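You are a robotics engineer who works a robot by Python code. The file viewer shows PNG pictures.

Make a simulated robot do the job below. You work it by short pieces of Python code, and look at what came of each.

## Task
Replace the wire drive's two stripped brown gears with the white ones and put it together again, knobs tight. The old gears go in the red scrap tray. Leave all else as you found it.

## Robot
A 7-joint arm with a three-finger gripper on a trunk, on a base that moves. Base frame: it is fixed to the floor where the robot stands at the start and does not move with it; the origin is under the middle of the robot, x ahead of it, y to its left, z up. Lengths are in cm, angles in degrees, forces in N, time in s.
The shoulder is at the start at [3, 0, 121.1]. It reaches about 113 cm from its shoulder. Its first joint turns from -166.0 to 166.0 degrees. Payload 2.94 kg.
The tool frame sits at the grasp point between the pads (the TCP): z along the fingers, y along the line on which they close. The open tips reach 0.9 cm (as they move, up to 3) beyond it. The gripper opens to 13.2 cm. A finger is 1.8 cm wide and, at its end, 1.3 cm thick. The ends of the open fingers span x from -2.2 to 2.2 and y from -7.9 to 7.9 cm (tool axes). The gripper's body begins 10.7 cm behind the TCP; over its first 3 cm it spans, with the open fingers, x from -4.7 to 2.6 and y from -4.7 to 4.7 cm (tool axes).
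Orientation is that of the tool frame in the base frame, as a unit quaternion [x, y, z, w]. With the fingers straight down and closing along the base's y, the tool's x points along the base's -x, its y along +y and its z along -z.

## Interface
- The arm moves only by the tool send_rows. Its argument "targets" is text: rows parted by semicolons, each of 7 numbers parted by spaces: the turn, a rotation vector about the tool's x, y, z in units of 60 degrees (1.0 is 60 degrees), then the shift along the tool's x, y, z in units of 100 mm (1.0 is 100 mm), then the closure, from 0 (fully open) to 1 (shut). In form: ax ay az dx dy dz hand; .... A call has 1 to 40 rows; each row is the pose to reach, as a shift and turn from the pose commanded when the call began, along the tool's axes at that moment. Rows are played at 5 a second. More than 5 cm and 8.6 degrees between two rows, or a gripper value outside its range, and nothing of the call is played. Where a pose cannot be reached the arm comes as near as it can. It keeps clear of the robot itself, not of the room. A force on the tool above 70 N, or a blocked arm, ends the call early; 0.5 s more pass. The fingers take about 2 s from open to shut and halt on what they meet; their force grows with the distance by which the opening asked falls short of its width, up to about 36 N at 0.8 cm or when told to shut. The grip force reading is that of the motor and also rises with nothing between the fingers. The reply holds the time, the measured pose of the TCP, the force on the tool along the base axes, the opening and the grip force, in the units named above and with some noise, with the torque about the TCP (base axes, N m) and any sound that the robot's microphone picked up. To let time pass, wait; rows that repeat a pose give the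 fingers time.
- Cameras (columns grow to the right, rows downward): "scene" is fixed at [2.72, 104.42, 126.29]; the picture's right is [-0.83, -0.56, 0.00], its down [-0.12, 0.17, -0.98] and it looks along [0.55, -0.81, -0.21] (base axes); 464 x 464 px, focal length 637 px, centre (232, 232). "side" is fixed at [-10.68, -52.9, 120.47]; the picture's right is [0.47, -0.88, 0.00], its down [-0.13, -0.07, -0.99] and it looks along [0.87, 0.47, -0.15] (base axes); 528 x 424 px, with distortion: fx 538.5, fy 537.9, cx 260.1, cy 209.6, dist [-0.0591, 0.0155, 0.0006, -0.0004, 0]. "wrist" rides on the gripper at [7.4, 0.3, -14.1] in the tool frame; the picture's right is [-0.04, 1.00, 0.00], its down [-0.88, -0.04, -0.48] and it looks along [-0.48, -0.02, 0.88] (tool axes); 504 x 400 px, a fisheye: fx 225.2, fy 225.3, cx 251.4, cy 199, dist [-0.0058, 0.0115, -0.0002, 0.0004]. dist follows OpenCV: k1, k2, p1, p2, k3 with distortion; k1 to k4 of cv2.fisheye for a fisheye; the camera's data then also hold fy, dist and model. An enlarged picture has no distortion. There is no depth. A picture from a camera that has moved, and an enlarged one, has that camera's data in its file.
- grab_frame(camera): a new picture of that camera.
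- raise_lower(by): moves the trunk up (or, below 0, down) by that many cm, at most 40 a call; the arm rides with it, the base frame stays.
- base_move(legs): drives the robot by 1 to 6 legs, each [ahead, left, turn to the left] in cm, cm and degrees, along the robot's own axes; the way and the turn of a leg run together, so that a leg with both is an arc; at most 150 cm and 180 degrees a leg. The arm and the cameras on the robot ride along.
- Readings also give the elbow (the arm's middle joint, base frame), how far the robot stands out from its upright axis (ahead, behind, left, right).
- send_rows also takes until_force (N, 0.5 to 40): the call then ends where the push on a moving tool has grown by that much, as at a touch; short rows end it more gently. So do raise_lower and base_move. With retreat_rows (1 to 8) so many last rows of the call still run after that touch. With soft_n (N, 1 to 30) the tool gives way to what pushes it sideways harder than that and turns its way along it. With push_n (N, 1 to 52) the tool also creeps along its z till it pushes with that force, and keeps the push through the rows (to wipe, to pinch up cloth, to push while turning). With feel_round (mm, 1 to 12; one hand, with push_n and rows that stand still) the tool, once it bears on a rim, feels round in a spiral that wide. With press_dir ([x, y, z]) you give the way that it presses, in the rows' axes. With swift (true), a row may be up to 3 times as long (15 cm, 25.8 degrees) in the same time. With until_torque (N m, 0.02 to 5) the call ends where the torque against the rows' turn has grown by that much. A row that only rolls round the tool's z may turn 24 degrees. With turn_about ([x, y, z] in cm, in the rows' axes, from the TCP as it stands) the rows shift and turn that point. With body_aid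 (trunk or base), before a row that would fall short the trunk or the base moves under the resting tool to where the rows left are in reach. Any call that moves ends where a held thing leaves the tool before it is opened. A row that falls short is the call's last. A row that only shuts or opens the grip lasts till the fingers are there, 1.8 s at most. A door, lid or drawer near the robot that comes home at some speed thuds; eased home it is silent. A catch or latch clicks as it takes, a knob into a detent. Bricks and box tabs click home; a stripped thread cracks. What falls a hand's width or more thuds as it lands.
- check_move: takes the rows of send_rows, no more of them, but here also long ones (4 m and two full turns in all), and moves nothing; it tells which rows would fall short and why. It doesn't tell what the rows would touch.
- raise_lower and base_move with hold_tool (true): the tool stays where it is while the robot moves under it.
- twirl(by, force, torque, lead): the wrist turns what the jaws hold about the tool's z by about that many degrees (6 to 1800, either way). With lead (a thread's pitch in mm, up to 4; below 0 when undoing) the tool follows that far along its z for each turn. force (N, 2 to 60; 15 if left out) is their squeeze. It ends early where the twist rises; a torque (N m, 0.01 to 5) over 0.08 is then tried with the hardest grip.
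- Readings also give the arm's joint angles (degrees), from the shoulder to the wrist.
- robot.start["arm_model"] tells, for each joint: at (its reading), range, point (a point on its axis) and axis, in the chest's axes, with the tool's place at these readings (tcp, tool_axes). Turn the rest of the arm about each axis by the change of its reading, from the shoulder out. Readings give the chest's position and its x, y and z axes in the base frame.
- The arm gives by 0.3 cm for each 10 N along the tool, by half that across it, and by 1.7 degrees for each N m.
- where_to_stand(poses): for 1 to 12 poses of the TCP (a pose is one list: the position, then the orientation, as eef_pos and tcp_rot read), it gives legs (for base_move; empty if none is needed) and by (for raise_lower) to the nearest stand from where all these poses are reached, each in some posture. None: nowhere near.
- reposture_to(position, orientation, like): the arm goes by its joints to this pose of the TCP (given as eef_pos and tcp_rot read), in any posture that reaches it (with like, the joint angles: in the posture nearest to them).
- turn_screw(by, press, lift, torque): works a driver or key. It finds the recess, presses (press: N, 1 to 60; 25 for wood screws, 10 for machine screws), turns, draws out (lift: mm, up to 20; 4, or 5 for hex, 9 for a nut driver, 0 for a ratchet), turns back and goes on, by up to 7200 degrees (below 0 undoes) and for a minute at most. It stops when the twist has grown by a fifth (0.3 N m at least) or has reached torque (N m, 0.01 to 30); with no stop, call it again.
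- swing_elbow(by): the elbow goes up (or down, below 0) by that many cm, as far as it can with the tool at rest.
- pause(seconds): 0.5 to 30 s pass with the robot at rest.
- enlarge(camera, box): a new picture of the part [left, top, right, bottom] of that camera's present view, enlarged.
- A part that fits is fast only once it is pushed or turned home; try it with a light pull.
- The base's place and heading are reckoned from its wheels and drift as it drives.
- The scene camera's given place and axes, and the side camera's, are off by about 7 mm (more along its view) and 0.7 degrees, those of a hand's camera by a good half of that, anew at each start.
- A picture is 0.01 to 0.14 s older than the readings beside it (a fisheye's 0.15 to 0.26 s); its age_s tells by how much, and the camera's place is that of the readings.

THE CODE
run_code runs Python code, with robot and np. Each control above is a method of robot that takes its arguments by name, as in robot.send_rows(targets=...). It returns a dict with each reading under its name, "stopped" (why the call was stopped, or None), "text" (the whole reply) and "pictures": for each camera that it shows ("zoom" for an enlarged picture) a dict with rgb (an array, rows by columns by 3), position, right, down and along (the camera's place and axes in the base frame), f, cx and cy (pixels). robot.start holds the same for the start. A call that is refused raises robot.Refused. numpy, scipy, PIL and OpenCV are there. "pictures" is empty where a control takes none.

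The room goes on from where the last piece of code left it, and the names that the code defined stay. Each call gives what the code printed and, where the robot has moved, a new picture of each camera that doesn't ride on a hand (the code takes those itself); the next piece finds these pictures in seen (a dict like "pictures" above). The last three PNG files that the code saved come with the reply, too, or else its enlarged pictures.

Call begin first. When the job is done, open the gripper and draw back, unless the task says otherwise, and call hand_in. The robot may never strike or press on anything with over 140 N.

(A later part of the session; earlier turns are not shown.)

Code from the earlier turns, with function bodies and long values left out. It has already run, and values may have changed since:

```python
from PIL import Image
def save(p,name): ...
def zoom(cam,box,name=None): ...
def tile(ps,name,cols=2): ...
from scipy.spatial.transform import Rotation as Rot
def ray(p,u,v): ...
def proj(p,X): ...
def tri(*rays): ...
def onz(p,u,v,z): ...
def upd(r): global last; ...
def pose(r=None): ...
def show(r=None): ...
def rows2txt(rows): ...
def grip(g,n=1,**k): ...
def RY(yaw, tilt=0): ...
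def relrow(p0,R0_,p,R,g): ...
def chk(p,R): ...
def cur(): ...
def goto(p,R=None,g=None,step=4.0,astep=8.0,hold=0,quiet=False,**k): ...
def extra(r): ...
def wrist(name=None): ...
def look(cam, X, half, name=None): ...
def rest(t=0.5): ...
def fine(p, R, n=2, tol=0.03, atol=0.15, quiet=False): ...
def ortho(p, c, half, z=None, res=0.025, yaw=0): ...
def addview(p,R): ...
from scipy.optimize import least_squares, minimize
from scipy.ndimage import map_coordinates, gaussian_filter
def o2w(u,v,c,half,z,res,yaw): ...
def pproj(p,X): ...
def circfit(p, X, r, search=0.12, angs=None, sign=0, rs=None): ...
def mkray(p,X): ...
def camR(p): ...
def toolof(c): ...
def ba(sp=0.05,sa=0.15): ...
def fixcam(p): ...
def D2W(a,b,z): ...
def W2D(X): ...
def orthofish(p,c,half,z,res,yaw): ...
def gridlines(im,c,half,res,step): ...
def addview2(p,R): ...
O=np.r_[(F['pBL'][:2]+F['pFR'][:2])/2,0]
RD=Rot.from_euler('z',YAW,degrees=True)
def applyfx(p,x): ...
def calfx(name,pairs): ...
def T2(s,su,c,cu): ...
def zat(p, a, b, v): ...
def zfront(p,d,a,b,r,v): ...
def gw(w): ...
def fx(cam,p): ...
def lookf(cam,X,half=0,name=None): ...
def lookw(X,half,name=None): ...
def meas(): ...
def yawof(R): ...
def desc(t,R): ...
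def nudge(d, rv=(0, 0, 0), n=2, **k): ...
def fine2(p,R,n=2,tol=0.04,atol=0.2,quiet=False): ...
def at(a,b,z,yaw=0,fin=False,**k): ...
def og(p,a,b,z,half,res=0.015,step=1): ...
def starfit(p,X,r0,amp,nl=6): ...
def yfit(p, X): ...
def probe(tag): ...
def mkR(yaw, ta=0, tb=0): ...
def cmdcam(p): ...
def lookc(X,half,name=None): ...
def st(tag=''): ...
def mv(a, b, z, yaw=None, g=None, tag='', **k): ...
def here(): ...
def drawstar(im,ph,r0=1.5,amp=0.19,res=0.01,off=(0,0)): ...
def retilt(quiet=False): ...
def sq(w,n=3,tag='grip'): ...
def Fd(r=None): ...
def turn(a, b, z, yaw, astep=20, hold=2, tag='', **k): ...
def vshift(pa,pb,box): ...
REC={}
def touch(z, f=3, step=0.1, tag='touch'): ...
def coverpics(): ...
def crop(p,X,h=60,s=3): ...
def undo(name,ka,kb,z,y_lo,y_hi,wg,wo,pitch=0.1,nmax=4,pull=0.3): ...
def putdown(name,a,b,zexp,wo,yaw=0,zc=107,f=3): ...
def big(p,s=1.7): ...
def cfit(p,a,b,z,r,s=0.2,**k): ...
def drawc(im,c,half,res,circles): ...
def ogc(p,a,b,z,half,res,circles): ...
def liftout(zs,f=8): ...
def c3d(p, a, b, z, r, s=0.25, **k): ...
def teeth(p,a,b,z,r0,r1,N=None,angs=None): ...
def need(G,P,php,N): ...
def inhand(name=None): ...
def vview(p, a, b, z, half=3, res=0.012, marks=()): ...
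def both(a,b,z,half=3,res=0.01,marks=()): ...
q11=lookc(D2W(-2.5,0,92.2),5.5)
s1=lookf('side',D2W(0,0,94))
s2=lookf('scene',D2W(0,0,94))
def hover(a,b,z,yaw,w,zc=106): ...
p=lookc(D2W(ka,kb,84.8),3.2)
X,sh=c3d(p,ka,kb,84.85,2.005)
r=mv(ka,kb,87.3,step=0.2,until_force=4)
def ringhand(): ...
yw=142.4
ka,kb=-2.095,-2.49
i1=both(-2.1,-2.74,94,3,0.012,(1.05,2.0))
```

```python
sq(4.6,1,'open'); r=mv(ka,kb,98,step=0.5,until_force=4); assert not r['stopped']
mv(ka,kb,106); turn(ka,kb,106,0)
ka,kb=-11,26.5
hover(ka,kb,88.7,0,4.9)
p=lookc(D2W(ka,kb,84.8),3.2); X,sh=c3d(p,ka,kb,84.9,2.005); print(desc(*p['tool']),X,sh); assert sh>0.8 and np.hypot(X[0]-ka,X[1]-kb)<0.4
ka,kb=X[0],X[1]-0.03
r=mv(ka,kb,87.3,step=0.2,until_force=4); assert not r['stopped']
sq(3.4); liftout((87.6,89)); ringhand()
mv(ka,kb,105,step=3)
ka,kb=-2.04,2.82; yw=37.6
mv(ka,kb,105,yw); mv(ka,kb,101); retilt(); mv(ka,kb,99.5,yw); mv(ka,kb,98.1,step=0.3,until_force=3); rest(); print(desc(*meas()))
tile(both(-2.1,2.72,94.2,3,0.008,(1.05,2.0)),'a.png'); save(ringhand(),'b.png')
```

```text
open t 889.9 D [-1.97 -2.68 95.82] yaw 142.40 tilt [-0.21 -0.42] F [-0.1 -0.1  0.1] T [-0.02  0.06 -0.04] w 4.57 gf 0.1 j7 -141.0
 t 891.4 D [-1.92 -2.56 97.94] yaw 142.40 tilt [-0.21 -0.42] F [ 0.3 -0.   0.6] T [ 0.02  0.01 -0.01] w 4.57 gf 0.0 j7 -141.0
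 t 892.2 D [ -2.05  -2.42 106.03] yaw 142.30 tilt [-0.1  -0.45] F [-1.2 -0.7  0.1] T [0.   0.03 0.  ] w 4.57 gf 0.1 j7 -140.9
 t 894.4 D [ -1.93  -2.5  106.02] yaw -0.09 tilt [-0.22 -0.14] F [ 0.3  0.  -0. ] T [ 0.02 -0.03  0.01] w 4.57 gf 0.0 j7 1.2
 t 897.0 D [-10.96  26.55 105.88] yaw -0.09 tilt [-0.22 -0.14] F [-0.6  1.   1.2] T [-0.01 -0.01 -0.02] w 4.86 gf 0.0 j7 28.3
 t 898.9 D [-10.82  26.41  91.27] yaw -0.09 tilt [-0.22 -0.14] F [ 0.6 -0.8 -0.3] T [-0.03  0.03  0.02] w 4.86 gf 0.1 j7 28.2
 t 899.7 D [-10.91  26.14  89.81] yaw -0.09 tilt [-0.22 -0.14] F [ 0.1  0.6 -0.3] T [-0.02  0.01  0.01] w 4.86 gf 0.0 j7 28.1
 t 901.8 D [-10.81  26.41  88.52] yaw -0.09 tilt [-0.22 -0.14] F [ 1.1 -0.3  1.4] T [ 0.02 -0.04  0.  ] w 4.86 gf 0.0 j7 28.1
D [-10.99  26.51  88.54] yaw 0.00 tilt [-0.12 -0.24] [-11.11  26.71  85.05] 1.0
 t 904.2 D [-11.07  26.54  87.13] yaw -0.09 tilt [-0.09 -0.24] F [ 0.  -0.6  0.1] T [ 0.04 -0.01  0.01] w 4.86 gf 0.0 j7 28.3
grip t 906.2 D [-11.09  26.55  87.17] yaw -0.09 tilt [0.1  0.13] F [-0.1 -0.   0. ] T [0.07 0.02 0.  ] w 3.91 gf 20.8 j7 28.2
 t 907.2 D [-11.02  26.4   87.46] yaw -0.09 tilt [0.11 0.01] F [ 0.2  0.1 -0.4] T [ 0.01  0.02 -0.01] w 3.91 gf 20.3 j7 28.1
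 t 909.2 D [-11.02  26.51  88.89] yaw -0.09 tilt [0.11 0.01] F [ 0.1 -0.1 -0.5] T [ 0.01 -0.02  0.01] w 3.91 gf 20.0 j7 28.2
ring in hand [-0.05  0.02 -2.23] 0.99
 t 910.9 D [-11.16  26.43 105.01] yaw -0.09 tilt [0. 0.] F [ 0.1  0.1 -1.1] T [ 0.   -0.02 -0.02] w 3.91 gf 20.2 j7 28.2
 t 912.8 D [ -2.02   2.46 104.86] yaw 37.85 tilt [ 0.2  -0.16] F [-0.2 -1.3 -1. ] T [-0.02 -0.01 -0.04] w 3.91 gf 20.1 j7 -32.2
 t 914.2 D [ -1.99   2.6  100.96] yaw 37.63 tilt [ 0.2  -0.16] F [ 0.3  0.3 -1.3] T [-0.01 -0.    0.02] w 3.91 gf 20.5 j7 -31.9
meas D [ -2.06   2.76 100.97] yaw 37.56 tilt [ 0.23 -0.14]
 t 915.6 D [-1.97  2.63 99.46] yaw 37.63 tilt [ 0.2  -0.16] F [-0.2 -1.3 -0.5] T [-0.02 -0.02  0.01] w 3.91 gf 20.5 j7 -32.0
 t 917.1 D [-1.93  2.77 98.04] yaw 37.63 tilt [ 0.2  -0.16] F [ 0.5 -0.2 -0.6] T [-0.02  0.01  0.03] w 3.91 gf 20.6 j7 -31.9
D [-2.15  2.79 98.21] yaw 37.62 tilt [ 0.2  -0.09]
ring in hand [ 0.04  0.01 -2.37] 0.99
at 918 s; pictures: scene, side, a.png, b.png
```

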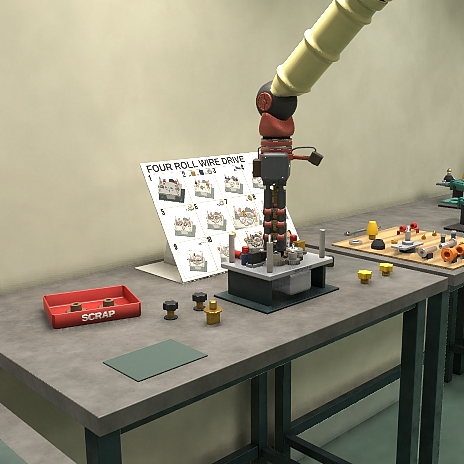

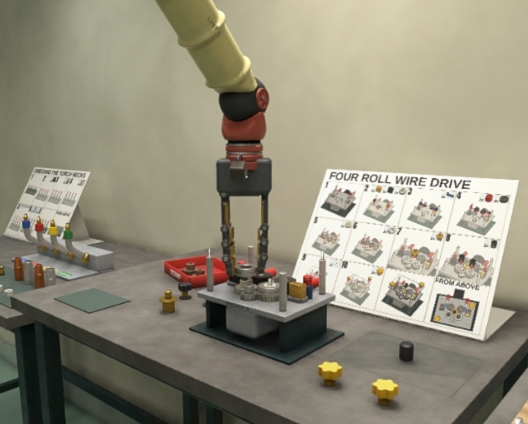

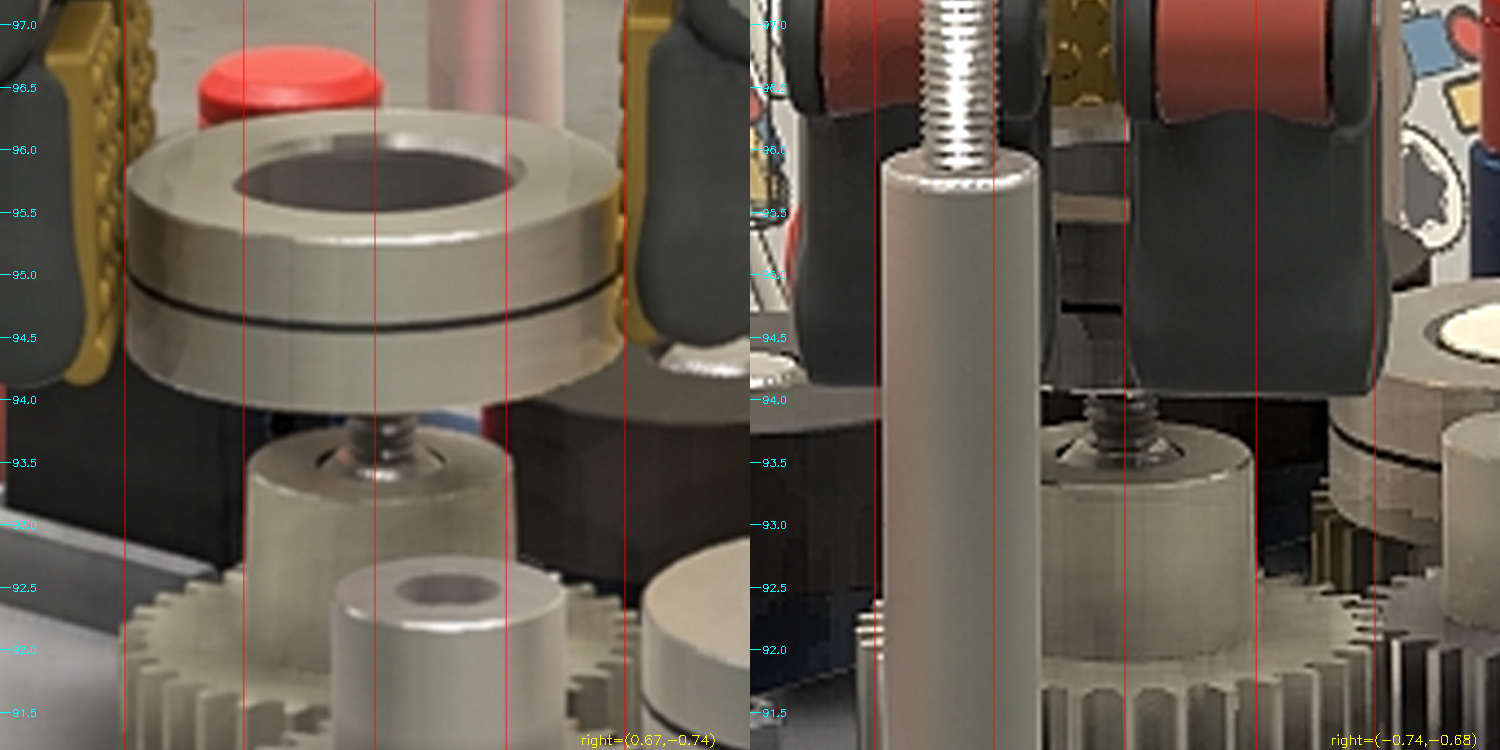

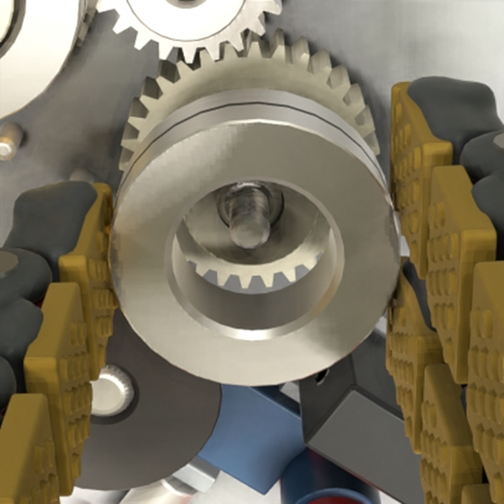

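```python
p=lookc(D2W(ka,kb,95),2.0); print(cfit(p,ka,kb,94.55,0.21,0.15),here())
ka,kb=-2.03,2.77
mv(ka,kb,97.5,step=0.15,until_force=3); rest()
i1=both(-2.1,2.72,94,3,0.012,(1.05,2.0))
hit=touch(95.2,f=4); print(here())
tile(i1+both(-2.1,2.72,93,3,0.012,(1.05,2.0)),'a.png')
```

```text
(array([-2.04,  2.85, 94.55]), np.float64(0.251), np.float64(0.93)) (np.float64(-2.0399999999999947), np.float64(2.8200000000000016), np.float64(98.1), np.float64(37.60000000000002))
 t 919.1 D [-1.95  2.65 97.46] yaw 37.63 tilt [ 0.2  -0.16] F [ 0.1  0.7 -1. ] T [ 0.02 -0.01 -0.04] w 3.91 gf 20.5 j7 -31.9
   >> stopped in row 21: the force on the tool changed by as much as was asked; the commanded pose now lies on the row's line, as far along as the tool got
touch t 924.9 D [-1.85  2.7  95.68] yaw 37.63 tilt [ 0.15 -0.06] F [ 2.2  2.3 -0.5] T [ 0.06 -0.05 -0.01] w 3.91 gf 20.4 j7 -32.1
(np.float64(-2.0300000000000047), np.float64(2.7699999999999996), np.float64(95.73713867769942), np.float64(37.60000000000002))
at 925 s; pictures: scene, side, a.png
```

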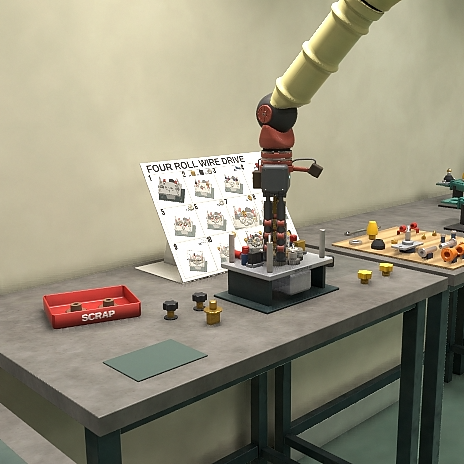

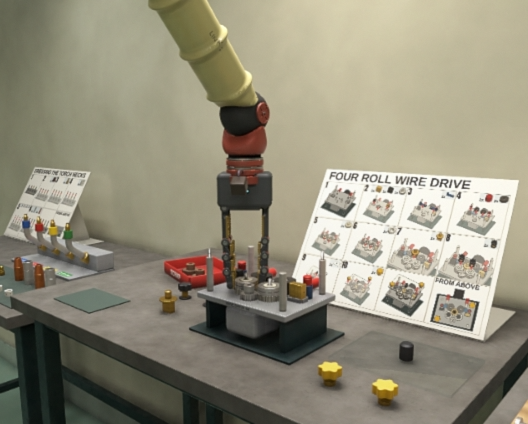

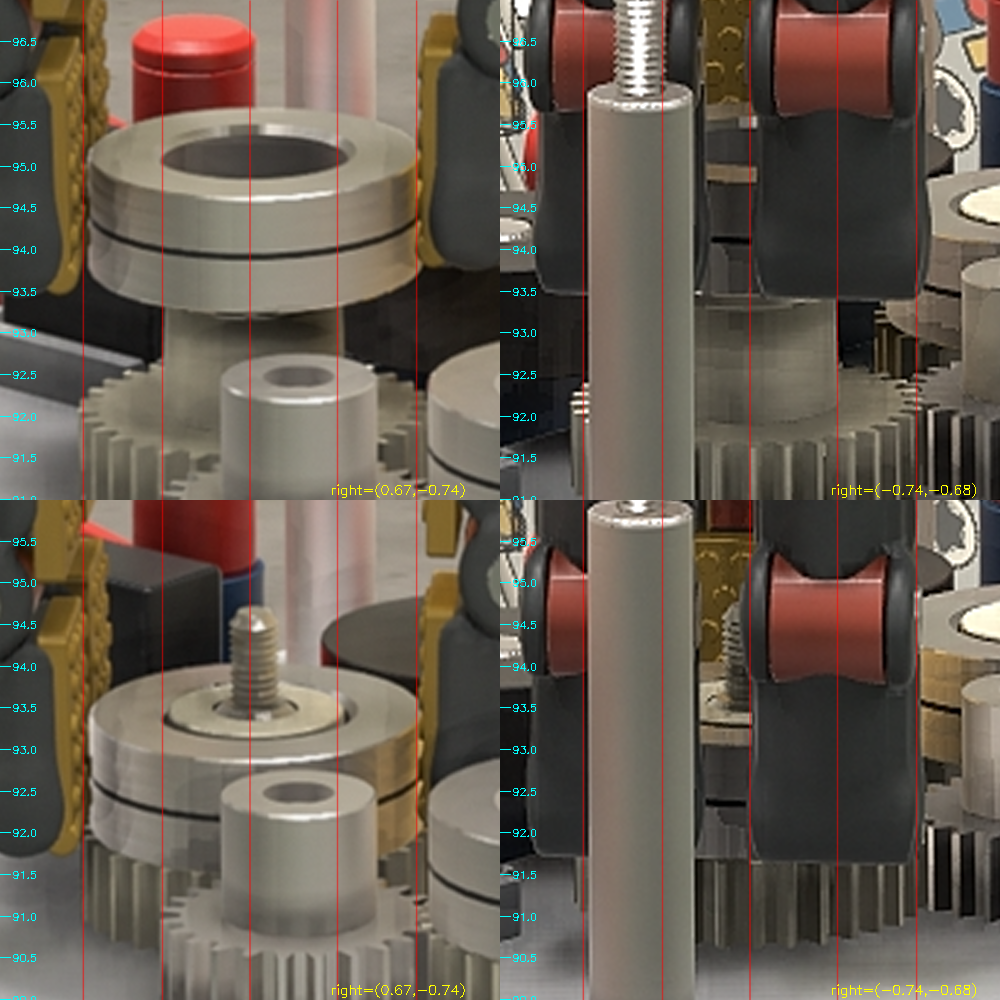

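```python
sq(4.6,1,'open'); r=mv(ka,kb,98,step=0.5,until_force=4); assert not r['stopped']
mv(ka,kb,103); mv(6.5,0,103,0,g=gw(7)); mv(6.5,0,102,0); rest(); q12=lookc(D2W(-1,0,93.5),6)
Image.fromarray(og(q12,-1,0,93.3,6,0.016)).save('a.png')
s1=lookf('side',D2W(0,0,94)); s2=lookf('scene',D2W(0,0,94))
ka,kb=-4,22
hover(ka,kb,91.8,-90,2.8)
p=lookc(D2W(ka,kb,87),3); print(desc(*p['tool'])); f1=cfit(p,ka,kb,88.0,0.52,0.3); f2=cfit(p,ka,kb,86.35,1.79,0.3); print(f1,f2)
tile([s1,s2,ogc(p,ka,kb,86.35,2.5,0.01,[(*f2[0][:2],f2[1])]),lookf('side',D2W(ka,kb,87))],'b.png',2)
```

```text
open t 926.2 D [-1.92  2.62 95.74] yaw 37.63 tilt [ 0.15 -0.06] F [ 0.3  0.1 -0.1] T [0.03 0.01 0.  ] w 4.55 gf 0.0 j7 -32.1
 t 927.6 D [-1.76  2.7  97.86] yaw 37.63 tilt [ 0.3  -0.11] F [-0.4  0.1 -0.5] T [ 0.01  0.   -0.01] w 4.55 gf 0.0 j7 -32.1
 t 929.1 D [ -1.81   2.53 102.88] yaw 37.61 tilt [-0.26  0.01] F [-0.5  0.5 -0.3] T [ 0.02 -0.02  0.01] w 4.55 gf 0.1 j7 -32.2
 t 931.3 D [  6.63  -0.15 102.95] yaw 0.14 tilt [-0.15  0.33] F [ 0.1  0.6 -1. ] T [0.02 0.01 0.03] w 6.96 gf 0.1 j7 2.4
 t 932.1 D [  6.47  -0.08 101.98] yaw 0.14 tilt [-0.15  0.33] F [ 0.4 -0.3 -0.7] T [ 0.08 -0.05  0.02] w 6.96 gf 0.0 j7 2.4
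 t 933.3 D [  6.57  -0.09 106.07] yaw 0.14 tilt [0.09 0.24] F [-0.4 -0.5 -0.7] T [-0.    0.02  0.02] w 6.96 gf 0.0 j7 2.4
 t 936.8 D [ -3.88  21.92 106.07] yaw -89.82 tilt [0.32 0.03] F [ 0.5  0.  -0.2] T [ 0.03  0.01 -0.01] w 2.76 gf 0.1 j7 111.8
 t 937.8 D [-3.93 21.83 94.6 ] yaw -89.82 tilt [-0.09  0.07] F [0.2 0.1 0.8] T [-0.04 -0.01  0.01] w 2.76 gf 0.1 j7 111.8
 t 938.5 D [-3.82 21.88 92.94] yaw -89.82 tilt [0. 0.] F [-0.7 -0.4  0.1] T [-0.    0.01 -0.01] w 2.76 gf 0.0 j7 111.8
 t 939.6 D [-3.95 21.92 91.81] yaw -89.82 tilt [-0.23 -0.11] F [-0.1 -0.8 -1.4] T [ 0.    0.   -0.04] w 2.76 gf 0.0 j7 111.9
D [-4.03 21.75 91.95] yaw -89.88 tilt [-0.1  -0.09]
(array([-3.75, 22.02, 88.  ]), np.float64(0.492), np.float64(1.0)) (array([-3.74, 22.02, 86.35]), np.float64(1.765), np.float64(0.97))
at 940 s; pictures: scene, side, a.png, b.png
```

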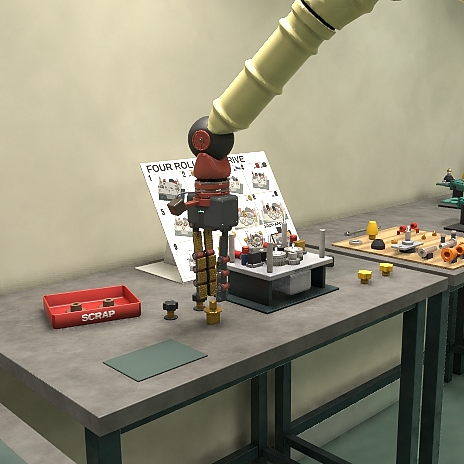

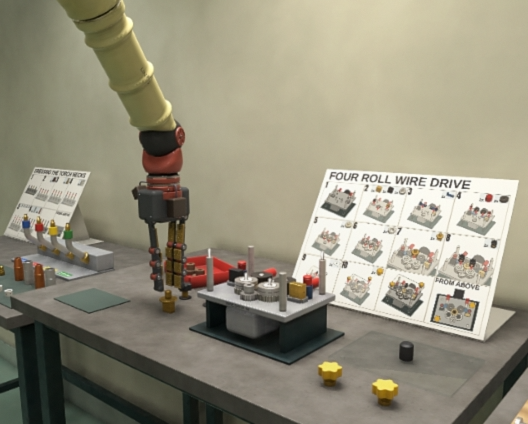

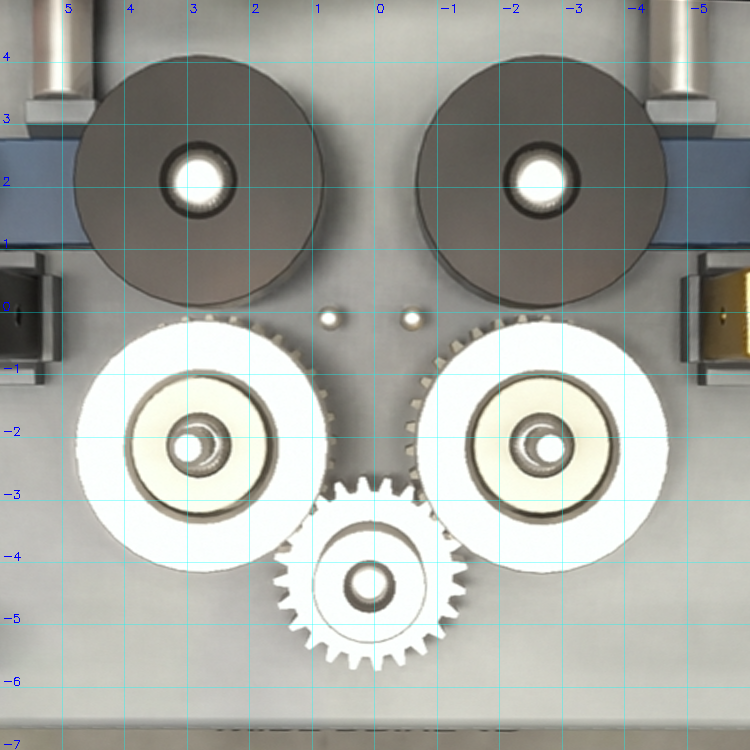

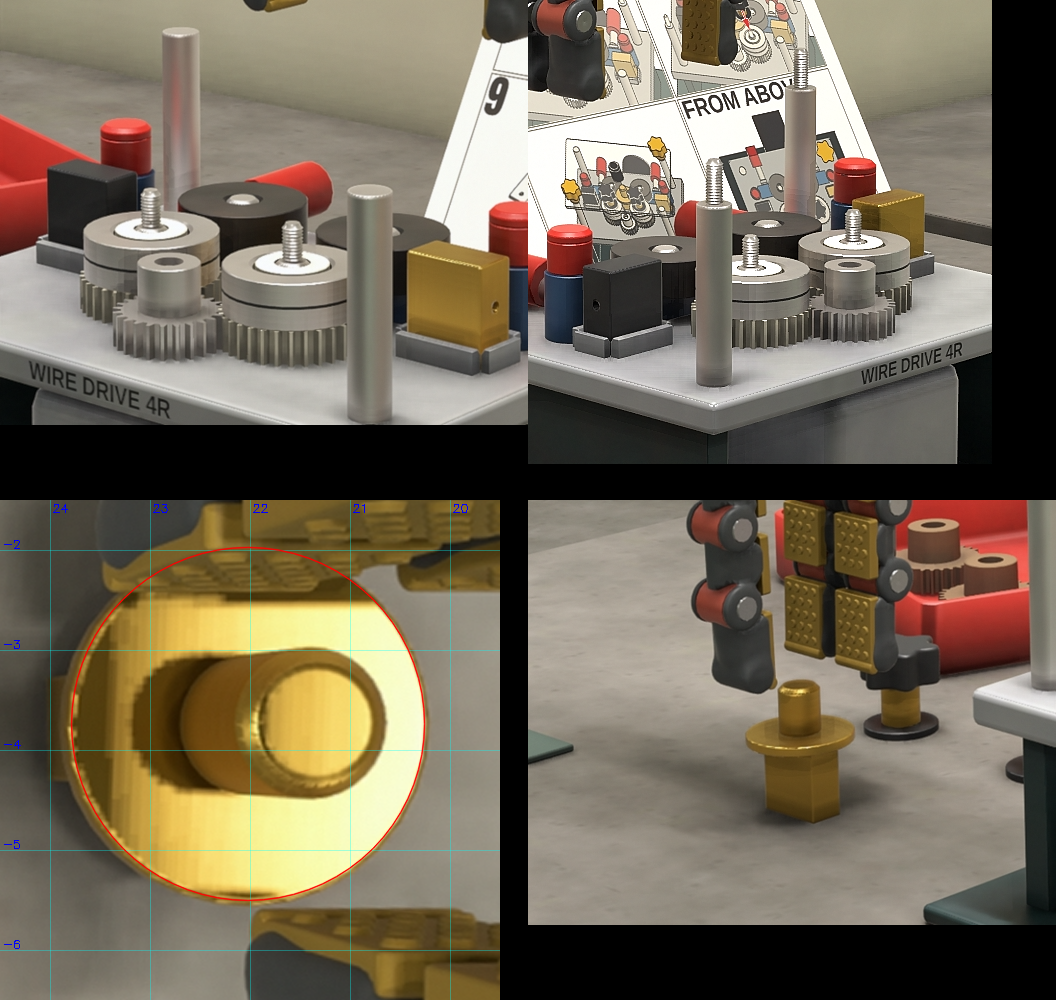

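```python
ka,kb=-3.81,22.0
mv(ka,kb,91.6,step=0.3); r=mv(ka,kb,89.95,step=0.2,until_force=3); assert not r['stopped']
sq(0.7); liftout((90.3,92)); mv(ka,kb,107,step=3)
ka,kb=0.03,0.08
mv(ka,kb,107,-90); mv(ka,kb,103); retilt(); mv(ka,kb,101.5,-90); mv(ka,kb,100.2,step=0.3,until_force=3); rest(); print(desc(*meas()))
now=[lookf('side',D2W(0,0,95)),lookf('scene',D2W(0,0,95))]; w=lookc(D2W(0,0,95),5.5)
tile([vview(p,0,0,95.5,2.5,0.008,(1.8,)) for p in (REC['guide']['s2'],REC['guide']['c2'],*now)],'a.png')
tile([REC['guide']['w2'],w],'b.png')
```

```text
t 940.8 D [-3.71 21.8  91.56] yaw -89.82 tilt [-0.07 -0.09] F [ 0.5 -0.4  0.2] T [ 0.03 -0.01  0.  ] w 2.76 gf 0.1 j7 111.8
 t 942.9 D [-3.74 21.88 89.82] yaw -89.82 tilt [-0.07 -0.09] F [ 0.8 -0.4  0.1] T [ 0.01 -0.03  0.01] w 2.76 gf 0.0 j7 111.8
grip t 945.3 D [-3.76 21.91 89.83] yaw -89.82 tilt [-0.05 -0.25] F [0.3 0.1 0.2] T [ 0.02 -0.02  0.03] w 1.29 gf 20.3 j7 112.0
 t 946.3 D [-3.79 21.91 90.18] yaw -89.82 tilt [-0.05 -0.25] F [ 0.  -0.2 -0.9] T [ 0.01 -0.03 -0.02] w 1.29 gf 20.3 j7 112.0
 t 948.7 D [-3.73 21.87 91.91] yaw -89.82 tilt [-0.05 -0.25] F [-0.3 -0.  -1.2] T [-0.03  0.01 -0.01] w 1.29 gf 20.1 j7 112.0
 t 950.2 D [ -3.79  21.92 106.87] yaw -89.82 tilt [-0.29 -0.36] F [ 0.  -1.1 -1. ] T [-0.03 -0.01  0.01] w 1.29 gf 20.1 j7 111.9
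 t 952.0 D [  0.2   -0.2  106.99] yaw -89.82 tilt [-0.05 -0.25] F [ 0.3  0.1 -1.4] T [-0.04 -0.01  0.02] w 1.29 gf 20.2 j7 93.0
 t 953.3 D [  0.13  -0.08 102.93] yaw -89.82 tilt [-0.22 -0.27] F [ 0.2 -0.2 -1.5] T [0.   0.   0.03] w 1.29 gf 20.2 j7 93.1
meas D [ -0.01  -0.08 102.83] yaw -89.92 tilt [-0.21 -0.16]
 t 954.1 D [  0.17  -0.18 101.48] yaw -89.82 tilt [0.22 0.27] F [-0.1  1.  -1.3] T [-0.02 -0.    0.  ] w 1.29 gf 20.0 j7 92.7
 t 956.1 D [  0.16  -0.07 100.19] yaw -89.82 tilt [0.22 0.27] F [ 0.3 -0.  -0.2] T [-0.03  0.03  0.  ] w 1.29 gf 20.4 j7 92.7
D [ -0.15  -0.07 100.11] yaw -89.82 tilt [0.12 0.12]
at 957 s; pictures: scene, side, a.png, b.png
```

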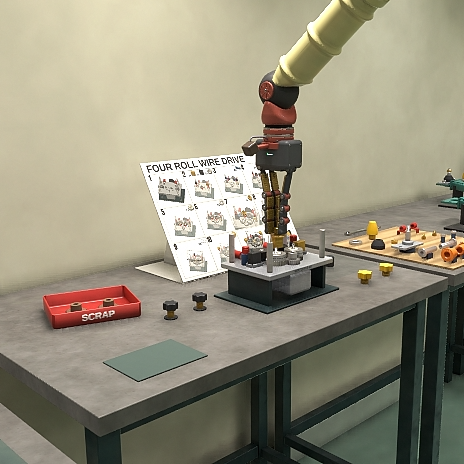

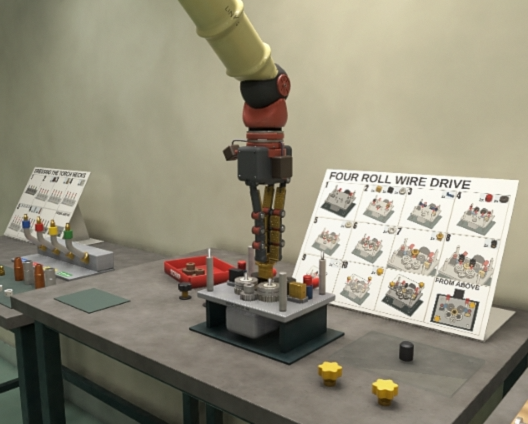

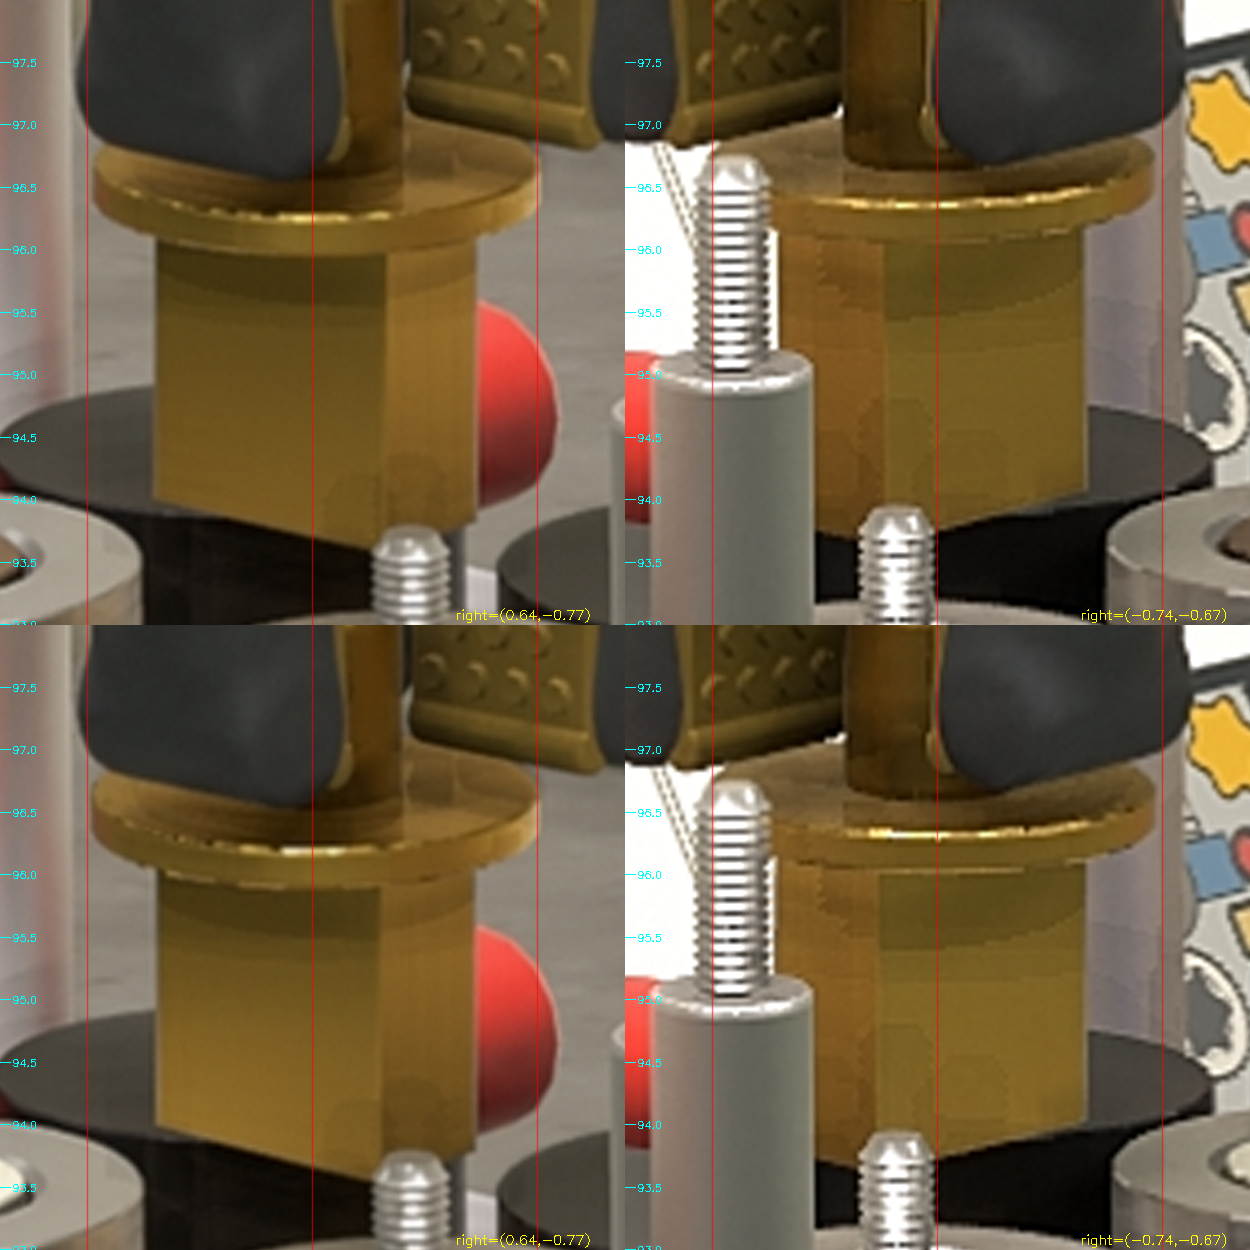

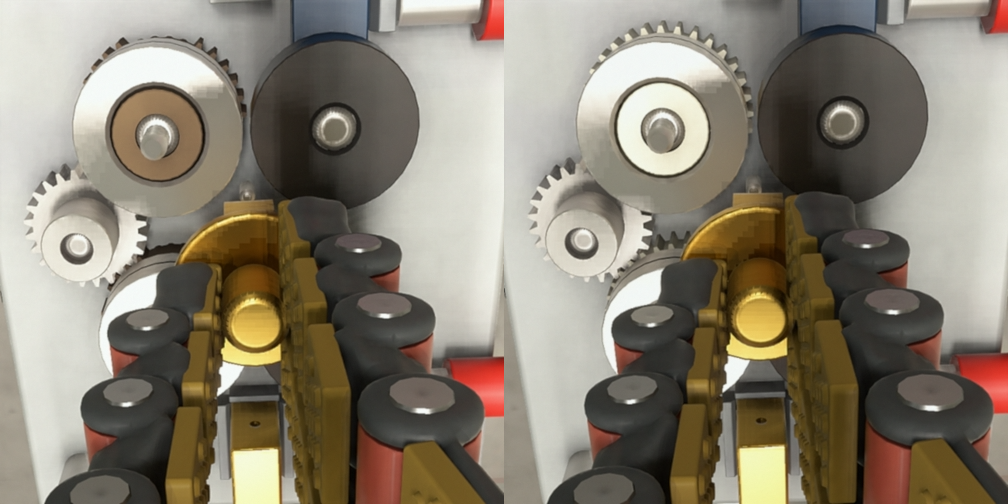

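```python
turn(ka,kb,100.2,-87.8); mv(ka,kb,99.9,step=0.1,until_force=3); rest()
now=[lookf('side',D2W(0,0,95)),lookf('scene',D2W(0,0,95))]
i1=[vview(p,0,0,95.5,2.5,0.008,(1.8,)) for p in now]
hit=touch(96.9,f=4); print(here())
now=[lookf('side',D2W(0,0,95)),lookf('scene',D2W(0,0,95))]
tile(i1,'a.png')
tile([vview(p,0,0,94,2.5,0.01,(1.8,)) for p in (REC['guide']['s'],REC['guide']['c'],*now)],'b.png')
```

```text
t 957.3 D [  0.14  -0.04 100.19] yaw -87.78 tilt [0.07 0.09] F [-0.1  0.  -0.8] T [ 0.03 -0.   -0.01] w 1.29 gf 19.8 j7 90.7
 t 958.3 D [ 0.17 -0.12 99.89] yaw -87.78 tilt [0.07 0.09] F [ 0.4 -1.  -1.6] T [ 0.   -0.02  0.01] w 1.29 gf 20.2 j7 90.7
   >> stopped in row 28: the force on the tool changed by as much as was asked; the commanded pose now lies on the row's line, as far along as the tool got
touch t 965.5 D [ 0.26  0.03 97.47] yaw -87.78 tilt [-0.02  0.16] F [-0.6  0.3 -0.3] T [0.03 0.05 0.01] w 1.29 gf 20.4 j7 90.6
(np.float64(0.02999999999999544), np.float64(0.0799999999999995), np.float64(97.42038514640004), np.float64(-87.8))
at 966 s; pictures: scene, side, a.png, b.png
```

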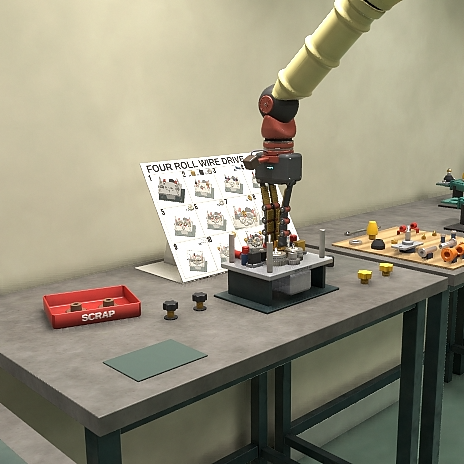

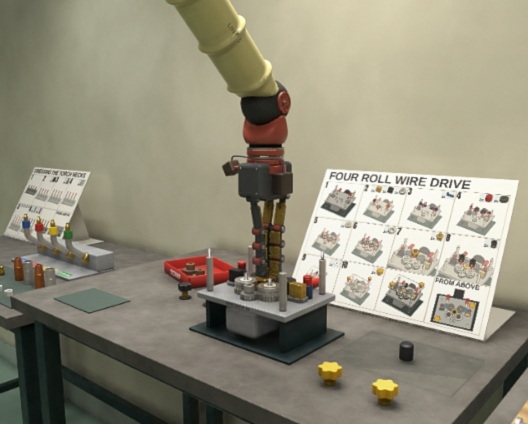

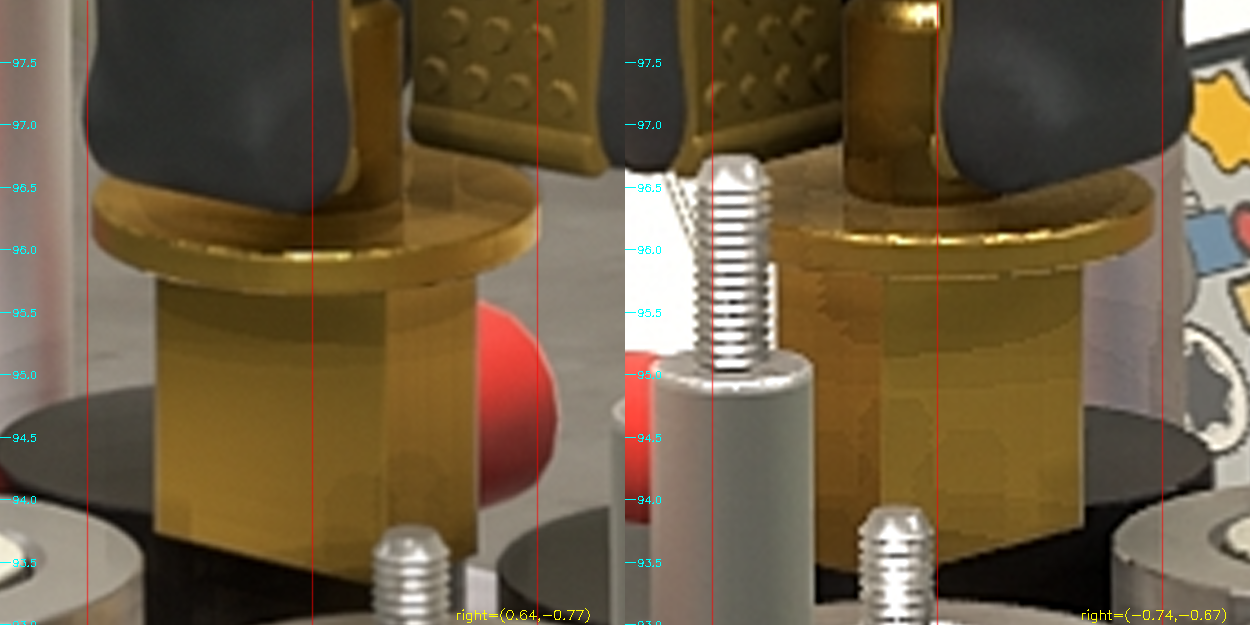

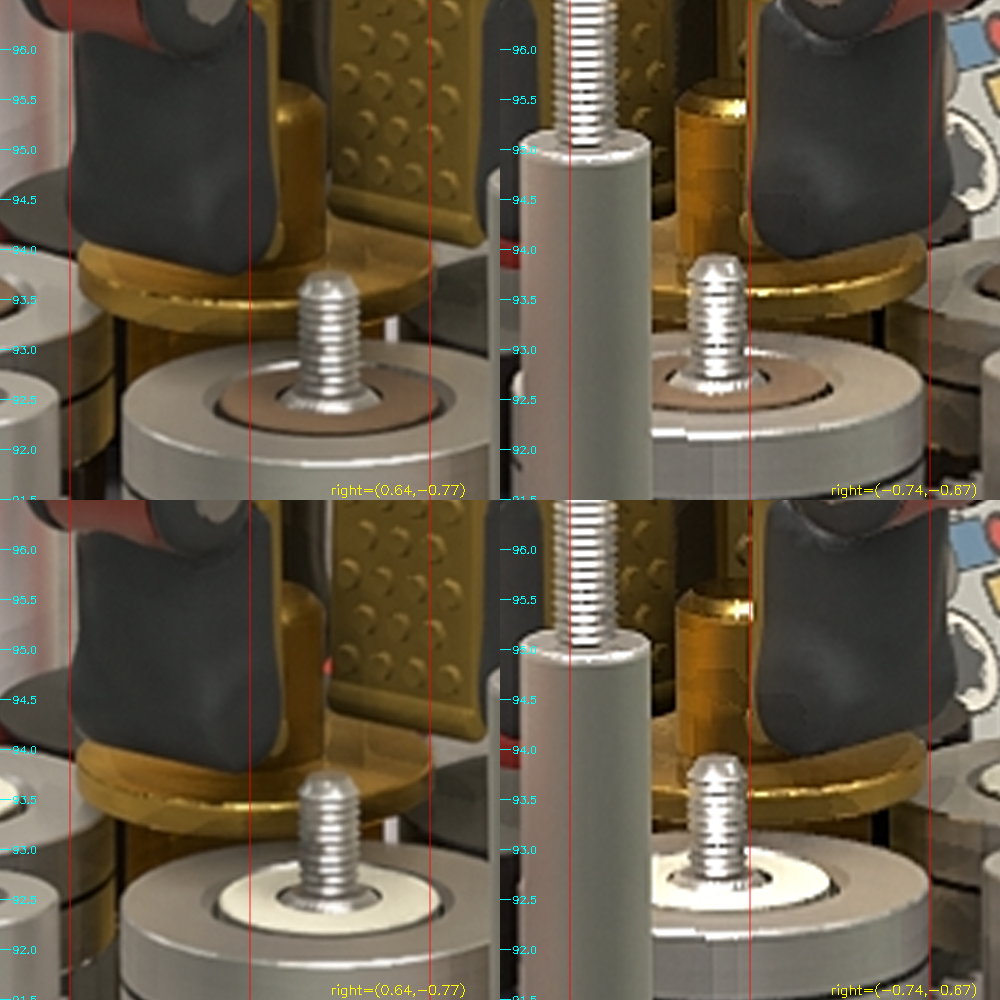

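```python
sq(2.5,1,'open'); r=mv(ka,kb,100,step=0.5,until_force=4); assert not r['stopped']
def starfit(p,a,b,z,r0,amp,ph,yaw):
    # fit centre and lobe phase on the far half of the top outline
    im=gaussian_filter(np.asarray(p['rgb']).astype(float),(0.8,0.8,0)); th=np.radians(yaw+np.arange(-95,96,3.0))
    q=np.array([a,b,ph],float)
    for s in (0.3,0.15,0.08):
        rr=(r0+amp*np.cos(6*(th-np.radians(q[2]))))[:,None]+np.arange(-s,s,0.005)[None]
        Pd=np.stack([q[0]+np.cos(th)[:,None]*rr,q[1]+np.sin(th)[:,None]*rr,np.full(rr.shape,z)],-1)
        uv=pproj(p,O+RD.apply(Pd.reshape(-1,3))).reshape(*rr.shape,2)
        I=np.stack([map_coordinates(im[...,c],[uv[...,1],uv[...,0]],order=1,mode='nearest') for c in range(3)],-1)
        g=np.linalg.norm(np.gradient(gaussian_filter(I,(0,1.5,0)),axis=1),axis=-1); E=Pd[np.arange(len(th)),g.argmax(1),:2]
        def f(x):
            d=E-x[:2]; return np.hypot(*d.T)-r0-amp*np.cos(6*(np.arctan2(d[:,1],d[:,0])-np.radians(x[2])))
        q=least_squares(f,q,loss='cauchy',f_scale=0.02).x
    return q,float(np.mean(np.abs(f(q))<0.04))
ka,kb=4,18.5
hover(ka,kb,90.7,0,4.0)
p=lookc(D2W(ka,kb,86.8),2.6); q,sh=starfit(p,ka,kb,86.85,1.3,0.18,0,0); print(desc(*p['tool']),q,sh)
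tile([drawstar(og(p,ka,kb,86.85,2.5,0.01),q[2],1.3,0.18,0.01,(q[0]-ka,q[1]-kb)),lookf('scene',D2W(ka,kb,87)),lookf('side',D2W(0,0,94))],'a.png',3)
```

```text
open t 967.2 D [ 0.26  0.04 97.45] yaw -87.78 tilt [-0.09  0.07] F [-0.   0.  -0.2] T [0.02 0.   0.  ] w 2.48 gf 0.0 j7 90.7
 t 968.8 D [ 0.22 -0.07 99.96] yaw -87.78 tilt [-0.09  0.07] F [ 0.4  0.1 -0.1] T [0.   0.03 0.  ] w 2.48 gf 0.1 j7 90.7
 t 969.7 D [  0.07  -0.1  106.07] yaw -87.78 tilt [-0.09  0.07] F [ 0.5 -0.1 -0.6] T [0.02 0.04 0.  ] w 2.48 gf 0.2 j7 90.7
 t 972.4 D [  4.14  18.32 106.08] yaw -0.20 tilt [0.2  0.25] F [ 0.1 -0.7  0.6] T [0.03 0.01 0.  ] w 4.01 gf 0.1 j7 17.3
 t 974.3 D [ 4.17 18.37 93.63] yaw -0.09 tilt [ 0.13 -0.1 ] F [-0.2  0.3  0.1] T [ 0.01 -0.02  0.  ] w 4.01 gf 0.0 j7 17.3
 t 975.1 D [ 4.29 18.36 91.99] yaw -0.09 tilt [0.11 0.01] F [-0.5 -0.   1. ] T [-0.03 -0.03 -0.01] w 4.01 gf 0.0 j7 17.3
 t 976.9 D [ 4.06 18.32 90.74] yaw -0.09 tilt [ 0.13 -0.1 ] F [-0.3  0.   1.2] T [-0.    0.01  0.  ] w 4.01 gf 0.0 j7 17.3
D [ 4.01 18.2  90.66] yaw -0.19 tilt [-0.03 -0.05] [ 3.98 18.73  0.2 ] 0.859375
at 977 s; pictures: scene, side, a.png
```

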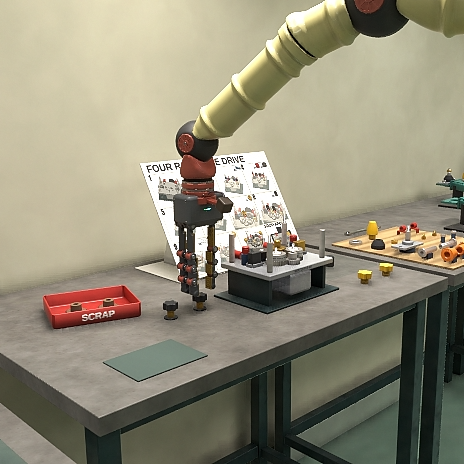

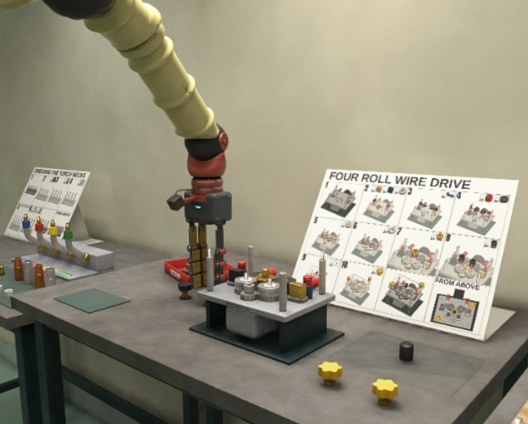

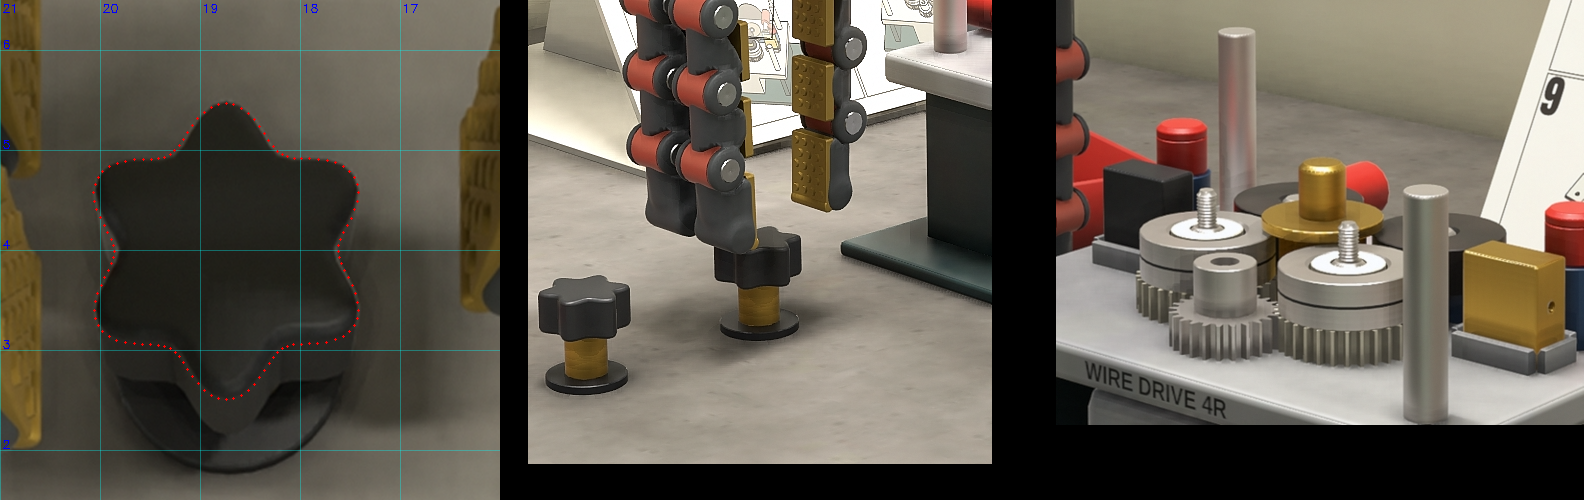

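```python
ka,kb=q[0],q[1]-0.02
mv(ka,kb,90.5,step=0.3); r=mv(ka,kb,89.15,step=0.2,until_force=3); assert not r['stopped']
sq(2.25); liftout((89.5,91))
def knobhand(dz,r0,amp):
    a,b,z,y=here(); p=lookc(D2W(a,b,z-dz),2.8); q,sh=starfit(p,a,b,z-dz,r0,amp,y,y); print('knob in hand',Rot.from_euler('z',-y,degrees=True).apply([q[0]-a,q[1]-b,0])[:2],round(q[2]-y,1),sh); return p
knobhand(2.3,1.3,0.18)
mv(ka,kb,107,step=3); mv(0,8,107,75)
ka,kb=-2.1,-2.53; yw=150
mv(ka,kb,105,yw); mv(ka,kb,102.5); retilt(); mv(ka,kb,101.3,yw); mv(ka,kb,100.5,step=0.3,until_force=3); rest(); print(desc(*meas()))
tile(both(-2.1,-2.74,95.8,2.8,0.008,(0.3,0.72,1.4)),'a.png'); knobhand(2.3,1.3,0.18)
```

```text
t 977.8 D [ 4.15 18.63 90.58] yaw -0.09 tilt [ 0.13 -0.1 ] F [ 0.3 -0.3  0.3] T [-0.01  0.02 -0.05] w 4.01 gf 0.1 j7 17.5
 t 979.6 D [ 4.11 18.47 89.13] yaw -0.09 tilt [ 0.01 -0.11] F [-0.2  0.2 -0.4] T [-0.01 -0.02 -0.01] w 4.01 gf 0.0 j7 17.5
grip t 981.5 D [ 4.1  18.48 89.15] yaw -0.20 tilt [0.32 0.26] F [ 0.1 -0.1 -0. ] T [-0.02  0.01  0.  ] w 2.79 gf 20.6 j7 17.3
 t 982.5 D [ 4.1  18.65 89.5 ] yaw -0.20 tilt [0.32 0.26] F [-0.2 -0.1 -0.3] T [ 0.   -0.01  0.03] w 2.79 gf 20.5 j7 17.3
 t 984.9 D [ 4.05 18.6  91.05] yaw -0.20 tilt [0.32 0.26] F [-0.1  0.1 -0.2] T [0.01 0.02 0.01] w 2.79 gf 20.6 j7 17.3
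knob in hand [-0.03  0.05] 0.2 0.78125
 t 986.6 D [  3.98  18.55 106.92] yaw -0.20 tilt [0.32 0.26] F [ 0.9 -0.3 -0.4] T [ 0.   -0.01  0.01] w 2.79 gf 20.7 j7 17.3
 t 989.2 D [  0.04   7.74 107.  ] yaw 75.03 tilt [ 0.08 -0.08] F [1.2 0.1 0.4] T [-0.03 -0.04  0.01] w 2.79 gf 20.6 j7 -65.4
 t 992.5 D [ -1.89  -2.65 104.81] yaw 150.11 tilt [-0.06  0.36] F [ 0.7 -0.4  0.5] T [-0.    0.02 -0.01] w 2.79 gf 20.6 j7 -149.6
 t 993.2 D [ -2.03  -2.7  102.44] yaw 150.11 tilt [-0.06  0.36] F [-0.3 -0.1  0.7] T [0.02 0.   0.01] w 2.79 gf 21.0 j7 -149.6
meas D [ -2.08  -2.71 102.4 ] yaw 150.05 tilt [0.04 0.29]
 t 994.0 D [ -2.05  -2.7  101.25] yaw 150.11 tilt [ 0.21 -0.15] F [ 0.2 -0.3  0.5] T [-0.02  0.01 -0.03] w 2.79 gf 20.8 j7 -149.1
 t 995.0 D [ -1.96  -2.74 100.41] yaw 150.11 tilt [-0.02 -0.11] F [ 0.3 -0.1  0.1] T [-0.02 -0.02 -0.01] w 2.79 gf 20.9 j7 -149.1
D [ -2.03  -2.73 100.38] yaw 150.09 tilt [ 0.11 -0.08]
knob in hand [-0.03  0.05] 0.0 0.796875
at 995 s; pictures: scene, side, a.png
```

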